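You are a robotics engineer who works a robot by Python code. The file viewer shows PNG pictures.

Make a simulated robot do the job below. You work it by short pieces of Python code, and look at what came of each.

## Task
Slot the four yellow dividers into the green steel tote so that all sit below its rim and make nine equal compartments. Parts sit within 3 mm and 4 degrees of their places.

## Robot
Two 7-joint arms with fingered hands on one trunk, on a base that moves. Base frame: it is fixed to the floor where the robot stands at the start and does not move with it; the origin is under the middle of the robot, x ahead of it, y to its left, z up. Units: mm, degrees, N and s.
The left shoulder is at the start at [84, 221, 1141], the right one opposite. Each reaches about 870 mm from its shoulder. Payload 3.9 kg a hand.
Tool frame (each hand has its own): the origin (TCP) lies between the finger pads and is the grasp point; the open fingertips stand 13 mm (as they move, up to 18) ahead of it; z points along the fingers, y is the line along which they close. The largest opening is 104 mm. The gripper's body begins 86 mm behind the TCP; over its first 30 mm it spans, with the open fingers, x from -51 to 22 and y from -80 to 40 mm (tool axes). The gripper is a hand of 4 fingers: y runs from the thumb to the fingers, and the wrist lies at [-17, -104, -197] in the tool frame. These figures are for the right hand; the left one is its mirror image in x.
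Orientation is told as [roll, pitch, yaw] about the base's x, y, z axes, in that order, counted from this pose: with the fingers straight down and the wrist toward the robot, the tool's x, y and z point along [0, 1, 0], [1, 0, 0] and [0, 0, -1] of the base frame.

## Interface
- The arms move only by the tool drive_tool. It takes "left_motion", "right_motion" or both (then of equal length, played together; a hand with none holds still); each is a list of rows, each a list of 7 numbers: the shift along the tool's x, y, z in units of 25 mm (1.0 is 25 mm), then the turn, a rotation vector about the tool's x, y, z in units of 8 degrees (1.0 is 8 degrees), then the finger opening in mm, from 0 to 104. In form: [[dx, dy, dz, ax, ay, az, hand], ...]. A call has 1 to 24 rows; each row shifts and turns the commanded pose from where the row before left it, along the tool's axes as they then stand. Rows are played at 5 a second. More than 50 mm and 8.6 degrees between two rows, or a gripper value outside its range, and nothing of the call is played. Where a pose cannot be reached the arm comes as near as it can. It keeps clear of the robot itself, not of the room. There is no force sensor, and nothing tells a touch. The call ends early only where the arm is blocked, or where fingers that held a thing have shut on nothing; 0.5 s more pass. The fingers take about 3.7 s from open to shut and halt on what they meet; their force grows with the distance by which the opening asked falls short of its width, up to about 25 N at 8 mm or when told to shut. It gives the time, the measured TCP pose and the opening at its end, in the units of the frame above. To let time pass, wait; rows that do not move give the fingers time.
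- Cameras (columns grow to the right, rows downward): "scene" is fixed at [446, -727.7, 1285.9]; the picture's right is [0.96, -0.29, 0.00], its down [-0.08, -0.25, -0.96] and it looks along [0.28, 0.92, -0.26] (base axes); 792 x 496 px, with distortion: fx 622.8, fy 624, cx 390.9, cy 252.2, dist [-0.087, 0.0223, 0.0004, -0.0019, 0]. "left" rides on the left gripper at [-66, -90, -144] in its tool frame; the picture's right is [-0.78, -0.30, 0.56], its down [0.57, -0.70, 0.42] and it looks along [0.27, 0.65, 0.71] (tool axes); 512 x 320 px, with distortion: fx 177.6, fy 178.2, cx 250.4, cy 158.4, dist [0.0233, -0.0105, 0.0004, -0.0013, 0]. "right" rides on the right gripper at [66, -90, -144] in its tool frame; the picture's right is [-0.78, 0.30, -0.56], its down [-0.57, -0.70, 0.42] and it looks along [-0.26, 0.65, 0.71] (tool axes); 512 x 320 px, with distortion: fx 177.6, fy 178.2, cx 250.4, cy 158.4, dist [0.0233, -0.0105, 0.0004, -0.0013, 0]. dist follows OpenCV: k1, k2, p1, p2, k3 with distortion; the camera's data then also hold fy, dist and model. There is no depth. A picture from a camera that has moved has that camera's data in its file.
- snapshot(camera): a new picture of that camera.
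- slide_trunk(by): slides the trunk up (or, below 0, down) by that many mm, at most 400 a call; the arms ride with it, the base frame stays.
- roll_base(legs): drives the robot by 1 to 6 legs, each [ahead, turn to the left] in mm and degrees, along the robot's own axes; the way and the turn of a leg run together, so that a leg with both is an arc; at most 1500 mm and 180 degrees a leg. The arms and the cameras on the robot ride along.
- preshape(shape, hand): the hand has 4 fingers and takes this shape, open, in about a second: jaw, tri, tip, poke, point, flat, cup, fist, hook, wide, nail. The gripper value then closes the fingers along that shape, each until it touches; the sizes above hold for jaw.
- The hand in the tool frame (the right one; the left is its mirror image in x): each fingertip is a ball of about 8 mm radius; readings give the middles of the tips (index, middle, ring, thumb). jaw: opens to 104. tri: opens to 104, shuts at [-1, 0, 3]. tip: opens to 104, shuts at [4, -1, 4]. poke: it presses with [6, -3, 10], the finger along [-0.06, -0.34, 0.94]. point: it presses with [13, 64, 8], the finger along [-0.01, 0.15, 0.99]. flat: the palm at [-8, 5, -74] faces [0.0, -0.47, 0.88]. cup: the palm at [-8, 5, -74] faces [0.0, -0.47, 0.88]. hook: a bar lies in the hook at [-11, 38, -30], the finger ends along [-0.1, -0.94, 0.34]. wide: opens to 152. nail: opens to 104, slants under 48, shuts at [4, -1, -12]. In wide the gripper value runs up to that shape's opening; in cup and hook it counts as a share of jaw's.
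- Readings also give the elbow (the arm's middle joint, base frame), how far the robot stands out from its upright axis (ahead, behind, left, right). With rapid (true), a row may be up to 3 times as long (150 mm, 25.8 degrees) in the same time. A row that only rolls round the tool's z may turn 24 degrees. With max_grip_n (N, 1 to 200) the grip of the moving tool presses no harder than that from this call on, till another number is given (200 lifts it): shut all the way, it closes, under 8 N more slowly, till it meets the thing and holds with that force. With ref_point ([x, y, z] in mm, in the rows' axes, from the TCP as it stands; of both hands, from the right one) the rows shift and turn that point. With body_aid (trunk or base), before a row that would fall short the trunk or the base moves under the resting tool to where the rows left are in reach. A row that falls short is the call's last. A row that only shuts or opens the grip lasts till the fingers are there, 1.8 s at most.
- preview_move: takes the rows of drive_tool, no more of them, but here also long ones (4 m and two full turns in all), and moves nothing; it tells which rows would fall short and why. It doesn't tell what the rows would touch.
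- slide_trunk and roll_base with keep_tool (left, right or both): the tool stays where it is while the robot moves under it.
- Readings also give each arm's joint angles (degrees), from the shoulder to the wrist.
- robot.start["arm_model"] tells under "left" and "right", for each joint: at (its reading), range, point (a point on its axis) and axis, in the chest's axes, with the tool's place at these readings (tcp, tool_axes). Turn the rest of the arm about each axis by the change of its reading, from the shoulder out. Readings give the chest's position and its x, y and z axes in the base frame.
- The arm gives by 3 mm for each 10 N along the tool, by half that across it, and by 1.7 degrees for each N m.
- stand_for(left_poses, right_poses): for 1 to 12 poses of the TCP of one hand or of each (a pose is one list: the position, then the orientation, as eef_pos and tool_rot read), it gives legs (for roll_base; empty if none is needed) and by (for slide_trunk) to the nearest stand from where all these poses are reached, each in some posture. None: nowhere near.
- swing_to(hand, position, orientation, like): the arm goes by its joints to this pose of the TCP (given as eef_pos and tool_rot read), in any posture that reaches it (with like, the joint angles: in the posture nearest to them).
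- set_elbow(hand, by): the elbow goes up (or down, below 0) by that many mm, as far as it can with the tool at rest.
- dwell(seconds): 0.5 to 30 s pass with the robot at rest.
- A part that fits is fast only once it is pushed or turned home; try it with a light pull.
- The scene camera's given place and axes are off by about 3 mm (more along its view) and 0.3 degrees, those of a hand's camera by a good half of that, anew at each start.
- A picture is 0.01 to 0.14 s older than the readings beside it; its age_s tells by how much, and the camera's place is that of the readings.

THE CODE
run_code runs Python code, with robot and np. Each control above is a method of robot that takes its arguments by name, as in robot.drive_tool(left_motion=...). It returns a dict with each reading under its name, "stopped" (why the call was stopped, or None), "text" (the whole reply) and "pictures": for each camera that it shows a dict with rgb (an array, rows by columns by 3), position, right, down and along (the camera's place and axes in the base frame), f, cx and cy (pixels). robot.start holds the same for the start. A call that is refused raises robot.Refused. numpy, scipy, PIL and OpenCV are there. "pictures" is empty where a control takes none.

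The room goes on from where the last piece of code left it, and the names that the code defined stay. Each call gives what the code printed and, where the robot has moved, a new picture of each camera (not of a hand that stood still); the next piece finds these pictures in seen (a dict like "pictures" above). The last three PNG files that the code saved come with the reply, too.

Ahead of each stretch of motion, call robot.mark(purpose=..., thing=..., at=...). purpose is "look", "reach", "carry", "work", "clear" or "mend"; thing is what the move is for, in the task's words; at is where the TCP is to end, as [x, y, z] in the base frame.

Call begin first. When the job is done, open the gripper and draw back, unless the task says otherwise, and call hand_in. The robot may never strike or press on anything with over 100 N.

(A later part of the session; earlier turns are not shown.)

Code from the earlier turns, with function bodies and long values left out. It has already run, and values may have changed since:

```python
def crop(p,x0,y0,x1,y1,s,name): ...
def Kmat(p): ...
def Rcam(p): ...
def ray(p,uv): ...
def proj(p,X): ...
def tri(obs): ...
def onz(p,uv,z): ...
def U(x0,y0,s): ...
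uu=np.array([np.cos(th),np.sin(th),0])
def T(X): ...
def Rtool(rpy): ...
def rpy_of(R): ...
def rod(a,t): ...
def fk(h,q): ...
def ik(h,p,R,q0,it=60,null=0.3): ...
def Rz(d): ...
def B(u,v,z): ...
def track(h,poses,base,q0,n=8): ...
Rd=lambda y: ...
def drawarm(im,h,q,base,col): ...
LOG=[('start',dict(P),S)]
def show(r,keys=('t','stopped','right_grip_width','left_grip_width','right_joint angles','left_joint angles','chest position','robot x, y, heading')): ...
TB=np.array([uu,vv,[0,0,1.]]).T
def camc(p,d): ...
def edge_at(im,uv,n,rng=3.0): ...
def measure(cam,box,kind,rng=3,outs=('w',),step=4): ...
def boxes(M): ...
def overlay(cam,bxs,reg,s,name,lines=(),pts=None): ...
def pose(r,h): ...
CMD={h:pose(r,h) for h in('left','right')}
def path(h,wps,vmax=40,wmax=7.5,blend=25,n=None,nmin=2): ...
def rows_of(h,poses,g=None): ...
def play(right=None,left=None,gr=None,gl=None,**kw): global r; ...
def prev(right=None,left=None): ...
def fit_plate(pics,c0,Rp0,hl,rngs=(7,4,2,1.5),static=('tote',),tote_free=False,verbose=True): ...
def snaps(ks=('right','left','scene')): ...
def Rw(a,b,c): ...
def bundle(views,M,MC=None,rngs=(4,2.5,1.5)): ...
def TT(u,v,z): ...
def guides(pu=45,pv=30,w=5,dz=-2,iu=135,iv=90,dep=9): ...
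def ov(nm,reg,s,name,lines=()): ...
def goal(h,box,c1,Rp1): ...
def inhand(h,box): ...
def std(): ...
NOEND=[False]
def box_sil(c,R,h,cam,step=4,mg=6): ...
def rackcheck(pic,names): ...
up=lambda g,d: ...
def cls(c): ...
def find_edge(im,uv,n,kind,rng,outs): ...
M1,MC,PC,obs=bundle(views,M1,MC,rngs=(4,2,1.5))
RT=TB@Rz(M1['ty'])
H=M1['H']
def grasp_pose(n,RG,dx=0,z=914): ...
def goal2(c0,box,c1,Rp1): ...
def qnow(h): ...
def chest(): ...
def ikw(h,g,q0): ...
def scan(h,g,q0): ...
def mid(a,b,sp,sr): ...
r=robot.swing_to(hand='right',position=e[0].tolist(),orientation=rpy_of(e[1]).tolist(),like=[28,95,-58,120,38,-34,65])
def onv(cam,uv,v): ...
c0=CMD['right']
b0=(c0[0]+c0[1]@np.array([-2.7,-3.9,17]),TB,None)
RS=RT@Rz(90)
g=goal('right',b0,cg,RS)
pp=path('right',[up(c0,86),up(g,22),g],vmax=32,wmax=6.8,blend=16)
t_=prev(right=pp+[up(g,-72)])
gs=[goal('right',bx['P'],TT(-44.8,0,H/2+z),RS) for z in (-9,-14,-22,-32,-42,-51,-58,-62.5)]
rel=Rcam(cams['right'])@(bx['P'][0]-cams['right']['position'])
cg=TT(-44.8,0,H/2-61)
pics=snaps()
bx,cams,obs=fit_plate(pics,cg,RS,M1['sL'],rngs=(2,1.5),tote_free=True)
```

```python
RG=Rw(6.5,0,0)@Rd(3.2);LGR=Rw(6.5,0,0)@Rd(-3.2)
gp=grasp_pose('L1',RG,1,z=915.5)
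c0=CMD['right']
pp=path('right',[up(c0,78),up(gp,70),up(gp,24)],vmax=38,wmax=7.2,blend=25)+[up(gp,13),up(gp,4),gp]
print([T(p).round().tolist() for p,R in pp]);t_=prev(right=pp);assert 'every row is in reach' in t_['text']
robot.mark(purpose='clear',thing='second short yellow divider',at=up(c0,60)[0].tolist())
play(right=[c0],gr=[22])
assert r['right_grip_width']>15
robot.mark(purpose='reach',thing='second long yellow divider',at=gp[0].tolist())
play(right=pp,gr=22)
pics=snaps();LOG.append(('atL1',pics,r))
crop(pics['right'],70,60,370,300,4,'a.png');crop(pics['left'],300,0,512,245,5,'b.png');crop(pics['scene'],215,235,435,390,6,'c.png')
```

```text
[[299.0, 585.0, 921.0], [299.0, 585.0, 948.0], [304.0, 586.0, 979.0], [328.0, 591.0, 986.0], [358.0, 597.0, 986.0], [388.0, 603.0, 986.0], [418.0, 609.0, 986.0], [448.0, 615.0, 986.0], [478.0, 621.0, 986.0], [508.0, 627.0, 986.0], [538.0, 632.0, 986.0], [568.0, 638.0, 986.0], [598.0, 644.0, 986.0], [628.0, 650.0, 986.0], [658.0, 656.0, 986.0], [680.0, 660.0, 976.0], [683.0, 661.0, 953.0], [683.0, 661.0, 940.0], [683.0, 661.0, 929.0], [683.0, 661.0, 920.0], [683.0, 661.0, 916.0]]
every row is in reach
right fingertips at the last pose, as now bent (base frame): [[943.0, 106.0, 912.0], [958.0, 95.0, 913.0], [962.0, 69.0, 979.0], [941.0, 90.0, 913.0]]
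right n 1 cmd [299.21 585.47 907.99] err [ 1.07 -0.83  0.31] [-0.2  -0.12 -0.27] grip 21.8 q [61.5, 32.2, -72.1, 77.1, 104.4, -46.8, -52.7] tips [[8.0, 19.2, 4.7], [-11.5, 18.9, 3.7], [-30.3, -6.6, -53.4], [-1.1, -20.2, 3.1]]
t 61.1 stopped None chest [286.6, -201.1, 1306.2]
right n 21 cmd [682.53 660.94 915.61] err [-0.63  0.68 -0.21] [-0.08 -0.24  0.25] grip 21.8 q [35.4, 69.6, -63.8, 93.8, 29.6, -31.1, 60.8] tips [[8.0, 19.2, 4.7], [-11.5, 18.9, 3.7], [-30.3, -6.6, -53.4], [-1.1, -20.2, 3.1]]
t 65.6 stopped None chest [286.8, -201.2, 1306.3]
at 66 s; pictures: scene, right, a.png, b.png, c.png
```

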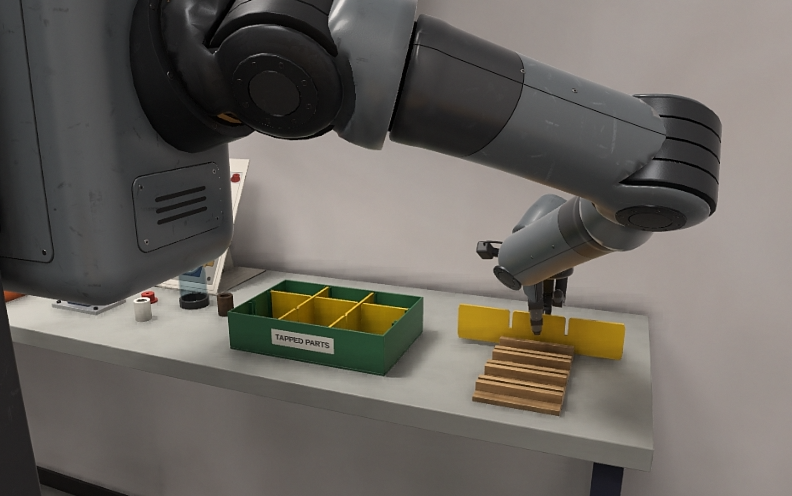

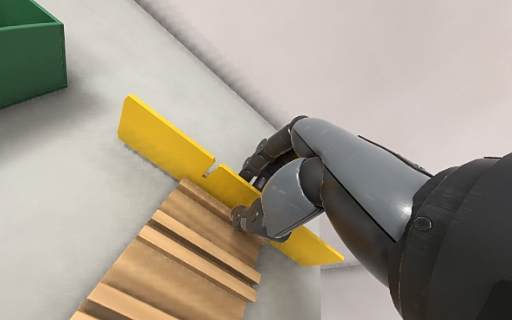

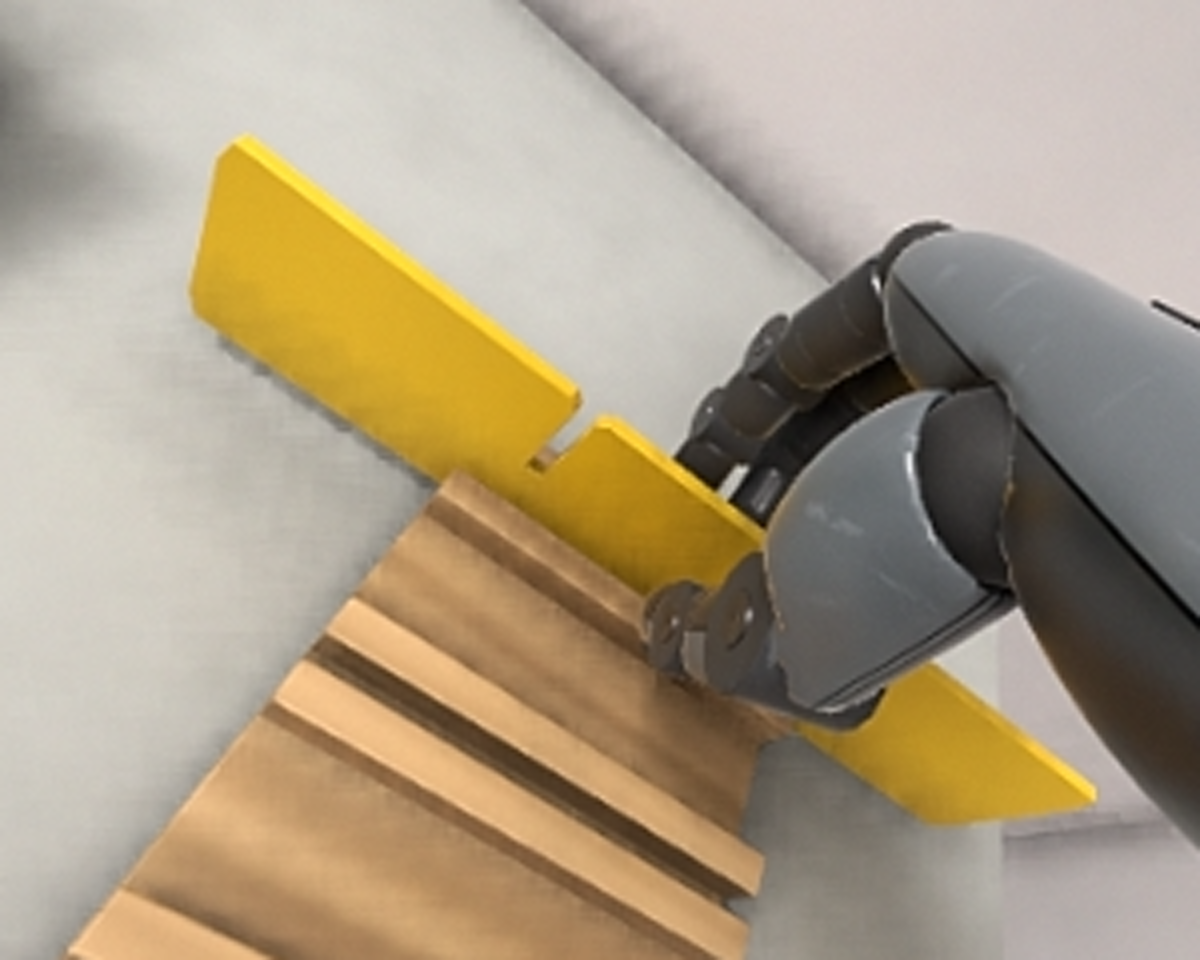

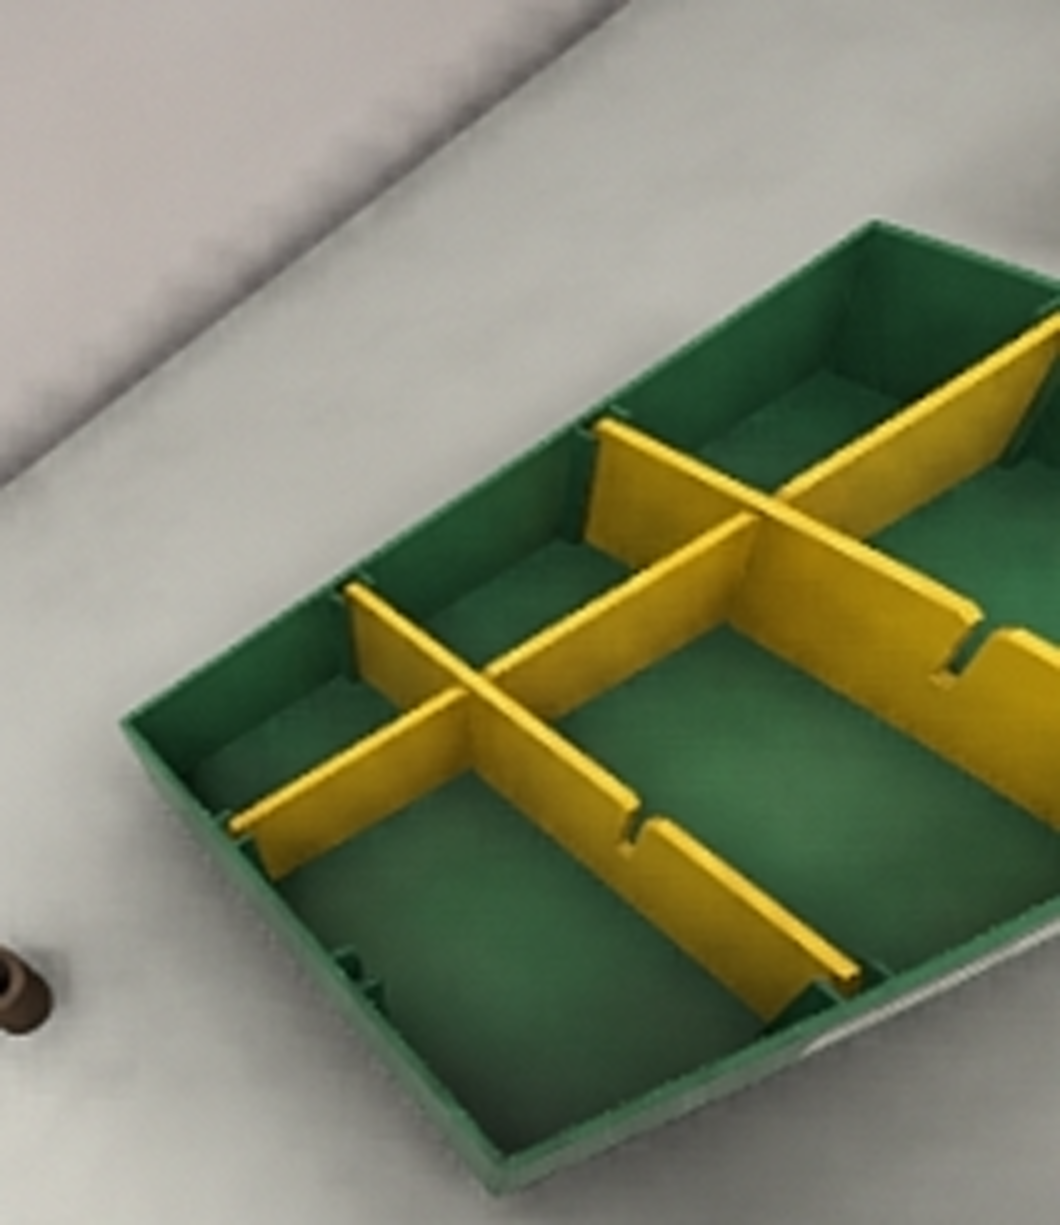

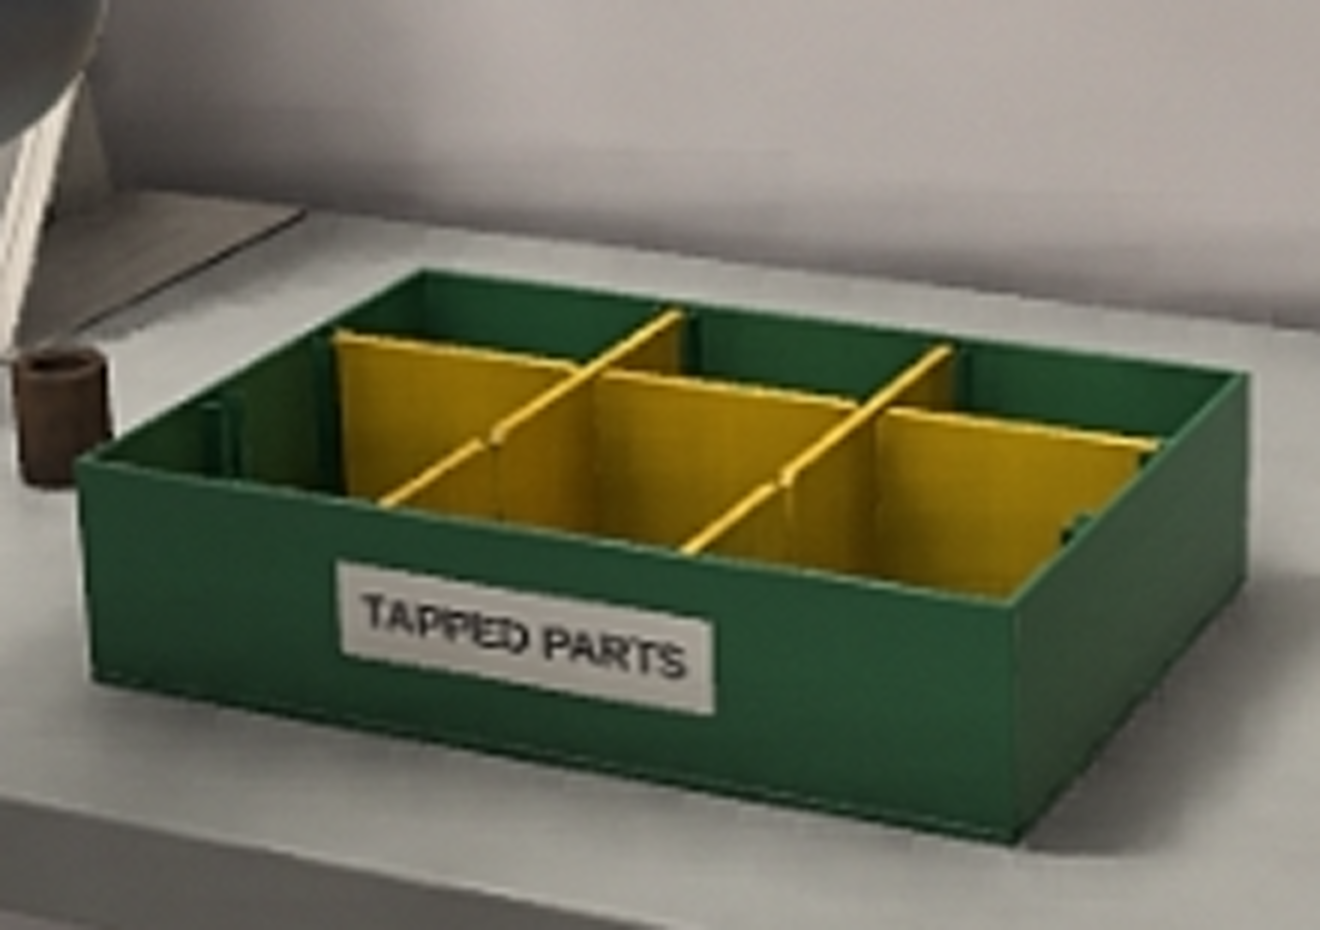

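```python
CMD['left']=(B(102.9,561.3,1107.4),Rtool([0,0,52.1]))
c0=CMD['right'];b0=(c0[0]+c0[1]@np.array([-1,-2.3,18.5]),TB,None)
def simq(h,poses):
    c,Rb=chest();q=qnow(h);out=[]
    for p,R in poses:
        q,e,mg,pts=ik(h,Rb.T@(p-c),Rb.T@R,q,it=12,null=0.1);out.append((q.round(),round(e,1),T(Rb@pts[3]+c).round(),T(Rb@pts[5]+c).round()))
    return out
def lowest(g,ih):
    c=g[0]+g[1]@ih[0];Rp=g[1]@ih[1];h=np.array([133,2,29]);P_=[T(c+Rp@(h*[a,0,b])) for a in(-1,1) for b in(-1,1)];return min(P_,key=lambda x:x[2]).round()
cH=B(344,570,1135);RH=Rw(0,90,0)@TB
gH=goal('right',b0,cH,RH)
LH=Rw(0,-90,0)@LGR;IHL=np.array([1.0,-2.6,16.5])
lH=(cH-LH@IHL,LH);lpre=(lH[0]-55*uu,LH)
pr=path('right',[up(c0,75),gH],vmax=32,wmax=6.6,blend=20)
pl=path('left',[lpre],n=len(pr))
print(len(pr));ih=inhand('right',b0)
for g_,o in zip(pr,simq('right',pr)): print(lowest(g_,ih),*o)
for o in simq('left',pl): print(*o)
lF=(TT(0,-30,H/2+10)-LGR@IHL,LGR);rF=(B(590,560,1107),Rd(0))
t_=prev(right=pr+[gH,(gH[0]+120*uu,gH[1]),rF,rF],left=pl+[lH,lH,lF,up(lF,-72)])
```

```text
18
[551. 661. 879.] [ 36.  71. -63.  95.  31. -32.  61.] 0.0 [ 821.  229. 1232.] [ 705.  536. 1110.]
[551. 661. 902.] [ 37.  73. -63.  98.  34. -33.  59.] 0.0 [ 826.  227. 1245.] [ 705.  536. 1133.]
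[550. 661. 933.] [ 39.  77. -62. 102.  38. -36.  58.] 0.0 [ 831.  224. 1263.] [ 704.  536. 1164.]
[796. 656. 940.] [ 39.  79. -60. 105.  42. -35.  59.] 0.0 [ 835.  219. 1272.] [ 703.  531. 1179.]
[765. 650. 936.] [ 38.  80. -59. 108.  45. -32.  61.] 0.0 [ 838.  214. 1274.] [ 701.  525. 1184.]
[733. 643. 933.] [ 36.  81. -57. 110.  48. -29.  63.] 0.0 [ 840.  209. 1276.] [ 697.  518. 1187.]
[700. 636. 931.] [ 35.  81. -55. 112.  50. -26.  66.] 0.0 [ 841.  205. 1275.] [ 692.  512. 1188.]
[665. 630. 931.] [ 33.  81. -53. 114.  51. -22.  69.] 0.0 [ 842.  201. 1271.] [ 687.  505. 1187.]
[627. 623. 932.] [ 30.  80. -51. 115.  51. -19.  73.] 0.0 [ 842.  197. 1264.] [ 679.  498. 1183.]
[590. 617. 934.] [ 27.  78. -48. 117.  50. -16.  77.] 0.0 [ 841.  194. 1253.] [ 670.  492. 1178.]
[552. 610. 938.] [ 24.  75. -45. 118.  48. -14.  80.] 0.0 [ 839.  190. 1236.] [ 659.  485. 1172.]
[514. 603. 944.] [ 20.  71. -41. 119.  46. -13.  83.] 0.0 [ 833.  185. 1213.] [ 646.  479. 1164.]
[475. 597. 952.] [ 16.  66. -38. 120.  44. -12.  85.] 0.0 [ 824.  180. 1187.] [ 631.  472. 1155.]
[435. 590. 961.] [ 13.  60. -36. 120.  42. -11.  87.] 0.0 [ 810.  174. 1158.] [ 614.  465. 1145.]
[396. 584. 973.] [ 11.  53. -34. 120.  40. -11.  87.] 0.0 [ 791.  168. 1129.] [ 595.  459. 1135.]
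[357. 577. 986.] [  9.  46. -33. 121.  39. -10.  87.] 0.0 [ 767.  161. 1102.] [ 573.  452. 1125.]
[329. 572. 997.] [  8.  41. -33. 120.  38.  -9.  87.] 0.0 [ 748.  156. 1083.] [ 555.  448. 1117.]
[ 315.  570. 1002.] [  7.  39. -33. 120.  37.  -9.  87.] 0.0 [ 737.  154. 1075.] [ 546.  445. 1114.]
[ 18.  47. -14. 128.  35. -91.  41.] 0.0 [ -73.  199. 1124.] [  84.  456. 1304.]
[ 17.  48. -13. 129.  38. -89.  43.] 0.0 [ -78.  195. 1126.] [  78.  456. 1302.]
[ 16.  48. -11. 129.  41. -85.  46.] 0.0 [ -79.  188. 1125.] [  70.  454. 1299.]
[ 14.  47. -10. 129.  44. -81.  47.] 0.0 [ -80.  182. 1122.] [  63.  453. 1293.]
[ 13.  47.  -8. 129.  47. -78.  49.] 0.0 [ -78.  175. 1118.] [  57.  452. 1286.]
[ 11.  46.  -7. 129.  49. -74.  50.] 0.0 [ -76.  168. 1112.] [  52.  451. 1278.]
[ 10.  44.  -6. 129.  51. -70.  51.] 0.0 [ -71.  162. 1105.] [  47.  450. 1268.]
[  8.  43.  -6. 129.  53. -67.  51.] 0.0 [ -66.  155. 1098.] [  44.  449. 1256.]
[  6.  40.  -5. 129.  54. -63.  52.] 0.0 [ -58.  148. 1090.] [  42.  448. 1243.]
[  5.  38.  -5. 129.  56. -60.  52.] 0.0 [ -50.  142. 1081.] [  42.  447. 1230.]
[  4.  36.  -5. 128.  58. -56.  51.] 0.0 [ -40.  136. 1073.] [  43.  447. 1215.]
[  3.  33.  -5. 128.  60. -53.  51.] 0.0 [ -30.  130. 1065.] [  46.  446. 1199.]
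[  2.  31.  -5. 127.  62. -50.  50.] 0.0 [ -19.  124. 1057.] [  51.  446. 1183.]
[  1.  28.  -6. 126.  64. -46.  49.] 0.0 [  -8.  119. 1050.] [  58.  446. 1166.]
[ -0.  26.  -6. 125.  67. -43.  47.] 0.0 [   3.  115. 1044.] [  66.  445. 1149.]
[ -1.  23.  -7. 124.  71. -40.  45.] 0.0 [  15.  111. 1039.] [  76.  446. 1132.]
[ -1.  22.  -8. 123.  74. -37.  43.] 0.0 [  23.  109. 1036.] [  84.  446. 1120.]
[ -2.  21.  -8. 122.  76. -36.  42.] 0.0 [  26.  108. 1034.] [  89.  446. 1114.]
every row is in reach
left fingertips at the last pose, as now bent (base frame): [[665.0, 261.0, 911.0], [649.0, 277.0, 910.0], [630.0, 293.0, 914.0], [578.0, 180.0, 899.0]]
right fingertips at the last pose, as now bent (base frame): [[815.0, 94.0, 1103.0], [830.0, 82.0, 1103.0], [829.0, 50.0, 1161.0], [798.0, 58.0, 1104.0]]
at 66 s; pictures: scene
```

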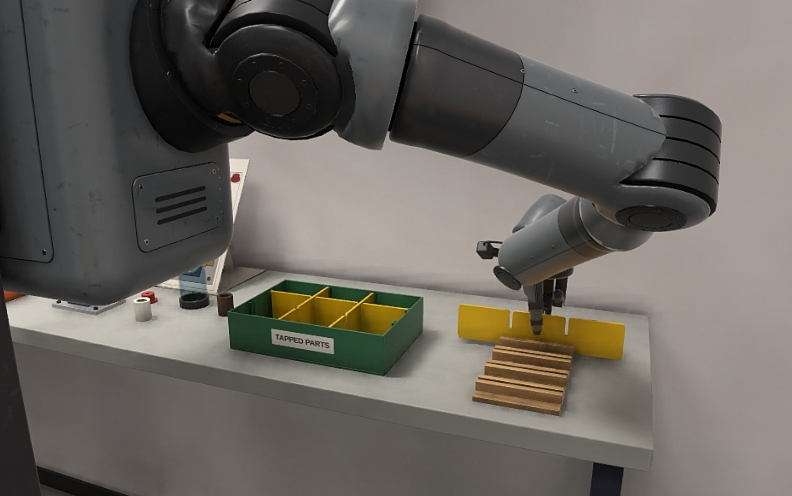

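```python
pr=path('right',[up(c0,84),gH],vmax=32,wmax=6.6,blend=20)
pl=path('left',[lpre],n=len(pr))
t_=prev(right=pr,left=pl);assert 'every row is in reach' in t_['text']
play(right=[c0],gr=[0])
robot.mark(purpose='carry',thing='second long yellow divider',at=gH[0].tolist())
r=robot.preshape(shape='tri',hand='left')
play(right=pr,left=pl,gl=24)
pics=snaps();LOG.append(('preHO',pics,r))
bx,cams,obs=fit_plate(pics,cH,RH,M1['lL'],rngs=(8,5,3,1.5));print('goal',T(cH));print(inhand('right',bx['P']),inhand('left',bx['P']))
ov('right',(0,0,512,320),3,'a.png');ov('left',(0,0,512,320),3,'b.png');overlay(cams['scene'],bx.values(),(150,80,500,390),4,'c.png')
```

```text
every row is in reach
left fingertips at the last pose, as now bent (base frame): [[600.0, 327.0, 1151.0], [602.0, 328.0, 1129.0], [599.0, 331.0, 1105.0], [536.0, 227.0, 1133.0]]
right fingertips at the last pose, as now bent (base frame): [[648.0, 239.0, 1145.0], [649.0, 240.0, 1126.0], [672.0, 181.0, 1106.0], [622.0, 211.0, 1134.0]]
right n 1 cmd [682.53 660.94 915.61] err [-0.6   0.97 -0.31] [-0.08 -0.24  0.15] grip 0.0 q [35.4, 69.6, -63.8, 93.7, 29.5, -31.0, 60.8] tips [[7.2, 6.2, 4.2], [-11.3, 6.2, 3.7], [-30.1, -7.4, -59.1], [-0.5, -8.2, 2.0]]
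t 67.3 stopped None chest [286.8, -201.2, 1306.3]
right n 19 cmd [ 362.63  570.13 1136.13] err [0.62 0.27 0.37] [-0.2   0.02 -0.2 ] grip 0.0 q [7.2, 39.0, -33.5, 120.0, 33.7, -8.1, 90.5] tips [[7.2, 6.2, 4.2], [-11.2, 4.6, 2.6], [-29.6, -4.3, -64.2], [-0.2, -8.3, 1.8]]
left n 19 cmd [ 272.32  570.66 1136.14] err [-0.77 -0.3  -1.14] [-0.01  0.1   0.21] grip 24.4 q [-2.2, 14.0, -4.9, 122.5, 73.0, -42.2, 39.6] tips [[-9.3, 20.2, 4.8], [11.6, 20.3, 3.9], [29.4, -6.9, -54.0], [-0.3, -20.2, 3.1]]
t 72.5 stopped None chest [286.8, -201.2, 1306.0]
n {'right': 142, 'left': 155, 'scene': 80} rms 0.33 tote [0. 0. 0.] bias 0.1 cam [ 1.37  0.91  0.71 -0.01  0.11 -0.06 -1.31  0.56 -1.05 -0.05 -0.15  0.08  0.    0.01 -0.   -0.   -0.   -0.  ]
centre [ 345.58  569.76 1131.24] rot(uvz) [ 0.48 -0.67 -0.7 ] sd [0.23 0.33 0.19 0.06 0.08 0.1 ]
 end -1 -z [ 314.9   569.02 1264.  ] +z [ 373.12  568.31 1264.68]
 end 1 -z [318.04 571.22 997.8 ] +z [376.27 570.5  998.49]
goal [ 344.  570. 1135.]
(array([-4.75, -2.57, 16.9 ]), array([[-1.  , -0.05,  0.01],
       [-0.05,  0.99,  0.1 ],
       [-0.01,  0.1 , -0.99]])) (array([ 4.38, -9.44, 72.69]), array([[ 1.  ,  0.05, -0.02],
       [-0.05,  0.99, -0.12],
       [ 0.01,  0.13,  0.99]]))
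at 73 s; pictures: scene, right, left, a.png, b.png, c.png
```

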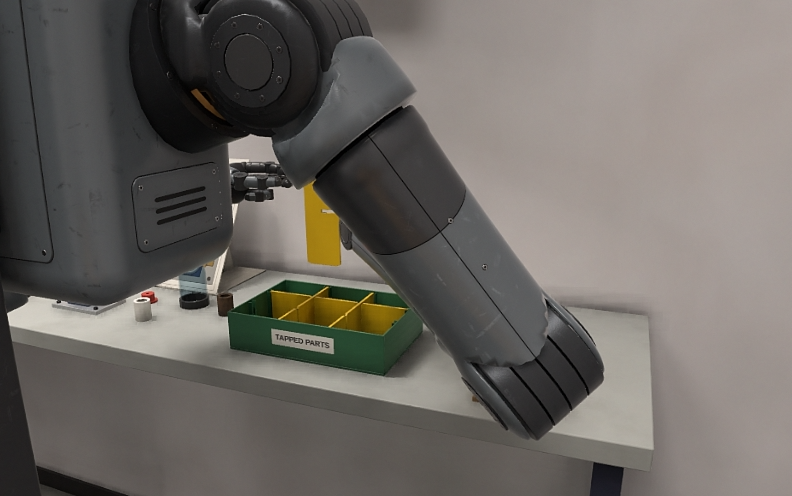

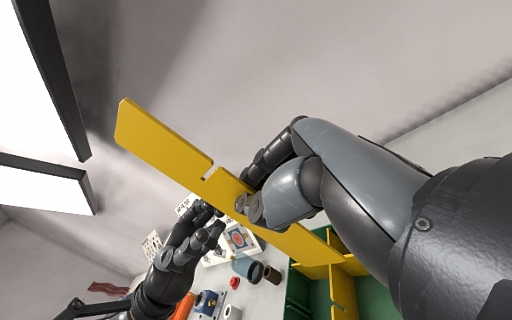

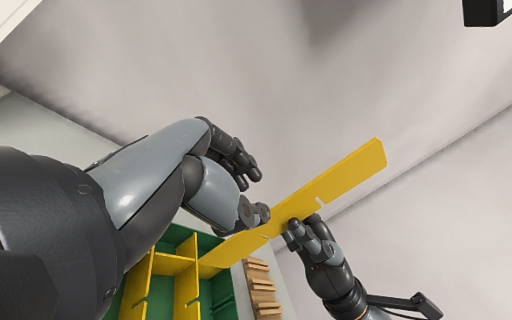

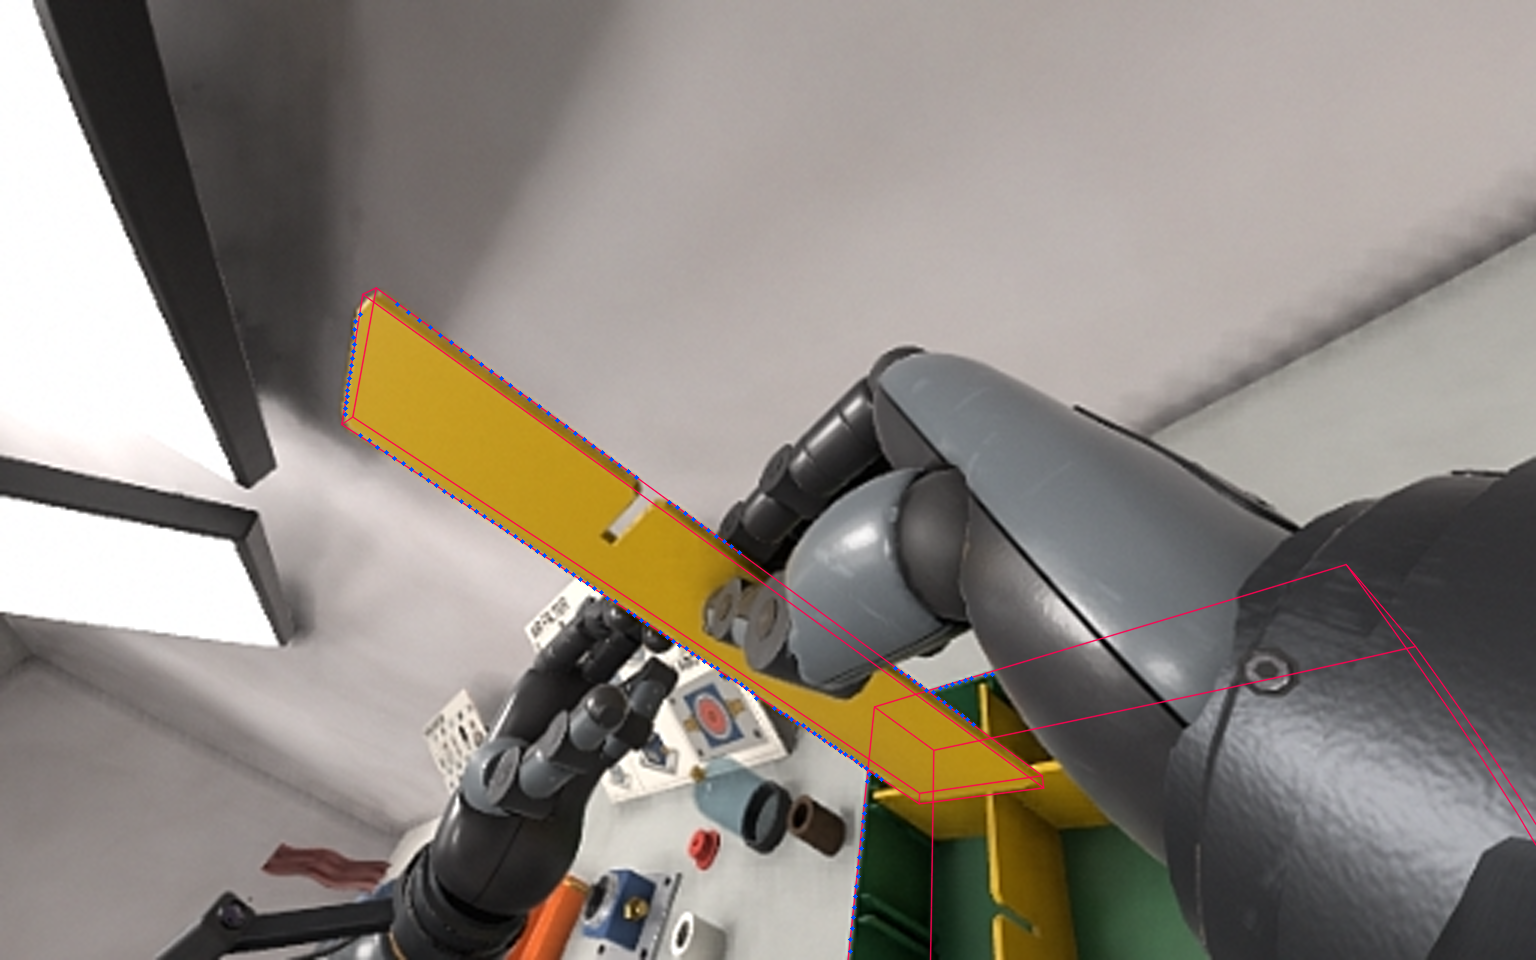

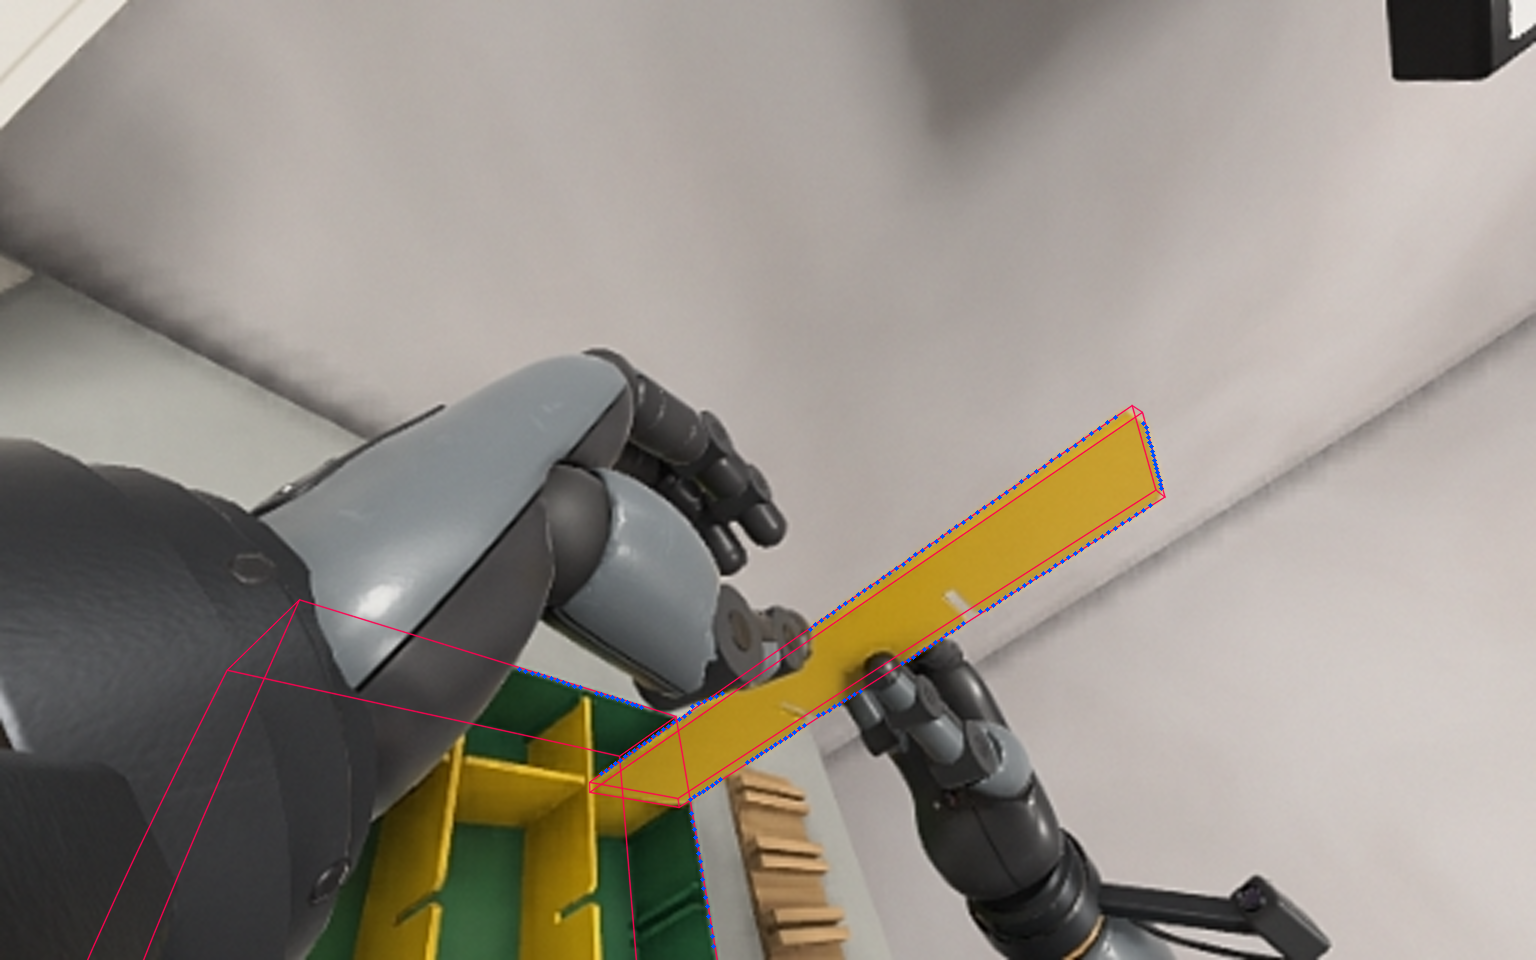

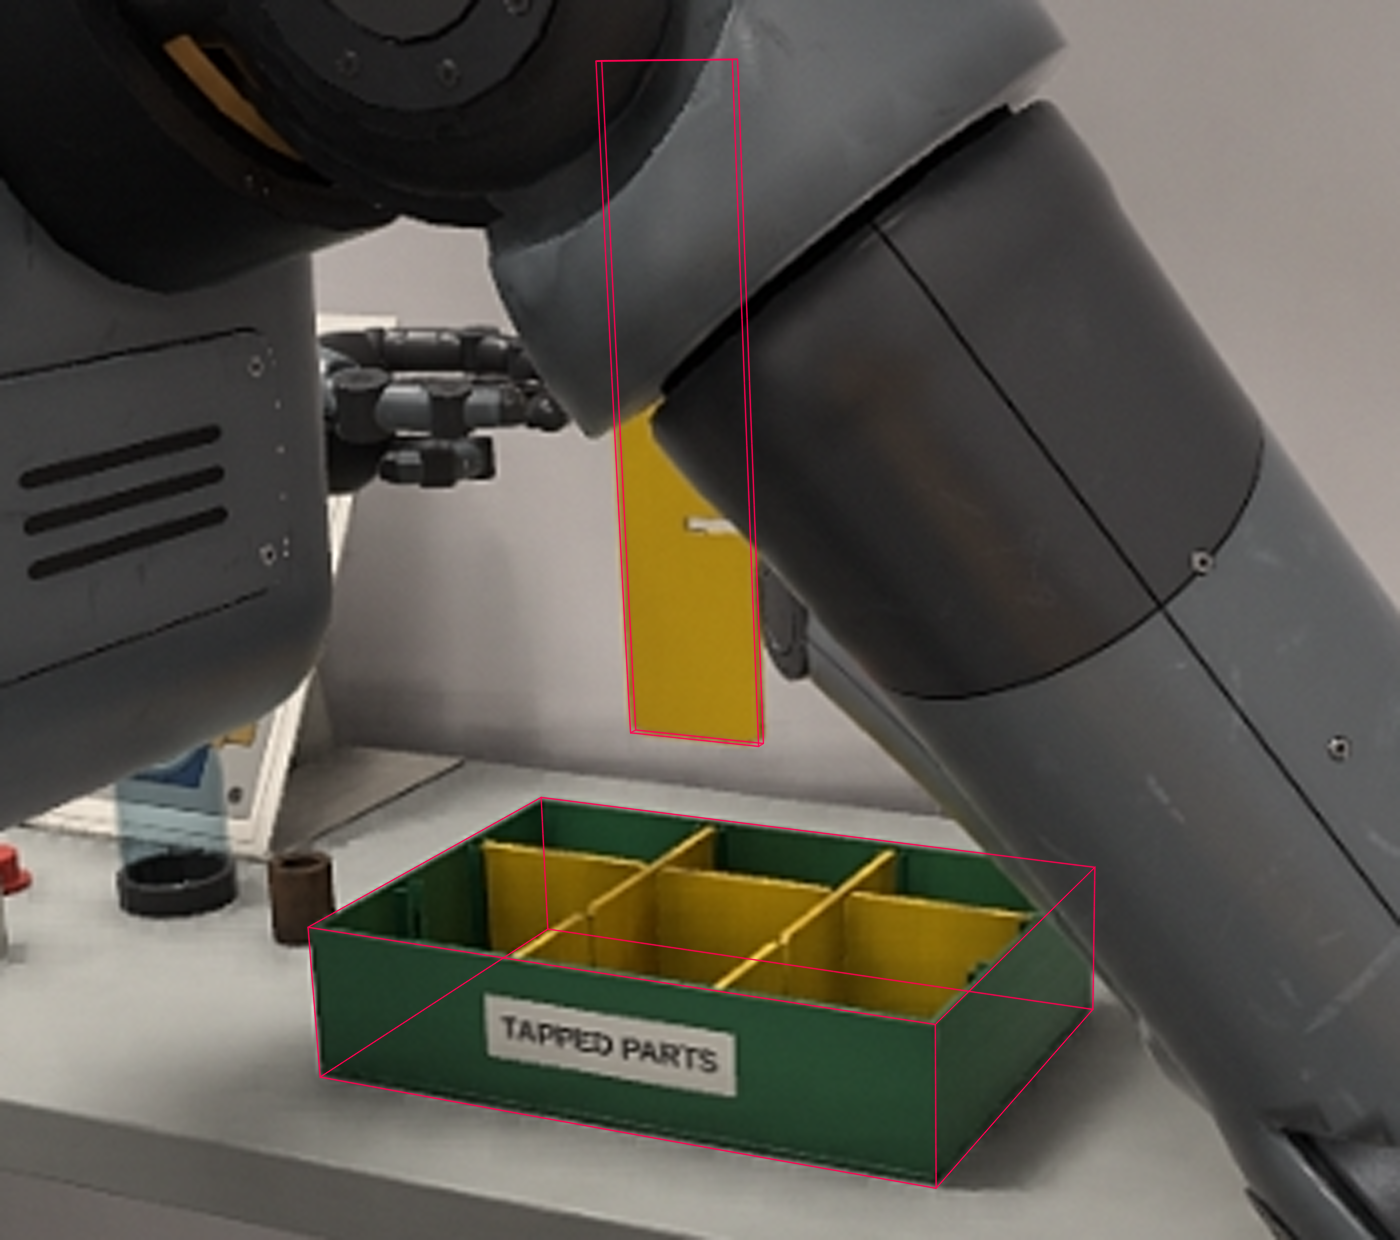

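```python
c,Rp,_=bx['P'];L1R=Rp@RH.T@LH;lH=(c-L1R@np.array([1.0,-2.6,16.5]),L1R);print(T(lH[0]))
robot.mark(purpose='reach',thing='second long yellow divider',at=lH[0].tolist())
pl=path('left',[lH],vmax=18)
play(left=pl,gl=21)
pics=snaps();LOG.append(('HO0',pics,r))
bx,cams,obs=fit_plate(pics,c,Rp,M1['lL'],rngs=(3,1.5));ihl=inhand('left',bx['P']);print(inhand('right',bx['P']),ihl)
crop(pics['right'],170,120,330,260,8,'c.png')
assert np.abs(ihl[0]-[1,-2.6,16.5]).max()<2.5
play(left=[lH],gl=[0])
pics=snaps();LOG.append(('HO1',pics,r))
bx,cams,obs=fit_plate(pics,c,Rp,M1['lL'],rngs=(5,3,1.5));print(inhand('right',bx['P']),inhand('left',bx['P']))
crop(pics['right'],170,120,330,260,8,'a.png');crop(pics['left'],180,120,340,260,8,'b.png')
```

```text
[ 328.9   570.62 1132.2 ]
left n 6 cmd [ 328.9   570.62 1132.2 ] err [-0.13 -0.43  0.5 ] [ 0.3  -0.05  0.26] grip 21.3 q [-0.6, 12.7, -14.3, 121.1, 65.1, -34.9, 42.9] tips [[-8.4, 16.9, 3.9], [11.3, 18.5, 3.6], [29.4, -6.9, -54.0], [-0.5, -19.0, 2.2]]
t 74.2 stopped None chest [286.7, -201.2, 1306.3]
n {'right': 139, 'left': 137, 'scene': 78} rms 0.32 tote [0. 0. 0.] bias 0.1 cam [ 1.3   1.12  0.76 -0.01  0.12 -0.06 -0.42 -1.03 -1.15  0.04 -0.12  0.08 -0.    0.01 -0.   -0.   -0.   -0.  ]
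centre [ 345.87  568.76 1131.1 ] rot(uvz) [ 0.39  0.07 -0.26] sd [0.23 0.33 0.2  0.06 0.08 0.11]
 end -1 -z [ 315.34  567.25 1263.88] +z [ 373.56  566.27 1264.49]
 end 1 -z [318.18 571.26 997.7 ] +z [376.41 570.28 998.31]
(array([-4.84, -3.53, 16.5 ]), array([[-1.  , -0.04,  0.01],
       [-0.04,  0.99,  0.1 ],
       [-0.01,  0.1 , -1.  ]])) (array([ 1.08, -3.63, 16.68]), array([[ 1.  ,  0.05, -0.01],
       [-0.05,  0.99, -0.12],
       [-0.  ,  0.12,  0.99]]))
left n 1 cmd [ 328.9   570.62 1132.2 ] err [-0.   -0.59  0.7 ] [ 0.3  -0.05  0.26] grip 0.8 q [-0.6, 12.7, -14.3, 121.1, 65.2, -34.9, 42.8] tips [[-6.9, 5.8, 3.2], [10.8, 5.7, 2.4], [30.6, -6.1, -62.5], [-0.3, -9.8, 1.1]]
t 76.5 stopped None chest [286.7, -201.2, 1306.3]
n {'right': 139, 'left': 147, 'scene': 74} rms 0.33 tote [0. 0. 0.] bias 0.11 cam [ 1.08  1.03  0.57 -0.    0.12 -0.07 -0.41 -1.1  -1.03  0.04 -0.12  0.07 -0.    0.01 -0.   -0.   -0.   -0.  ]
centre [ 345.02  568.74 1131.01] rot(uvz) [-0.02  0.15  0.01] sd [0.24 0.33 0.2  0.06 0.08 0.11]
 end -1 -z [ 314.68  568.04 1263.85] +z [ 372.91  567.33 1264.38]
 end 1 -z [317.13 570.14 997.65] +z [375.36 569.43 998.18]
(array([-4.92, -3.66, 17.34]), array([[-1.  , -0.05,  0.  ],
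       [-0.05,  0.99,  0.1 ],
       [-0.01,  0.1 , -0.99]])) (array([ 1.16, -3.58, 15.84]), array([[ 1.  ,  0.06, -0.  ],
       [-0.06,  0.99, -0.11],
       [-0.  ,  0.11,  0.99]]))
at 77 s; pictures: scene, left, c.png, a.png, b.png
```

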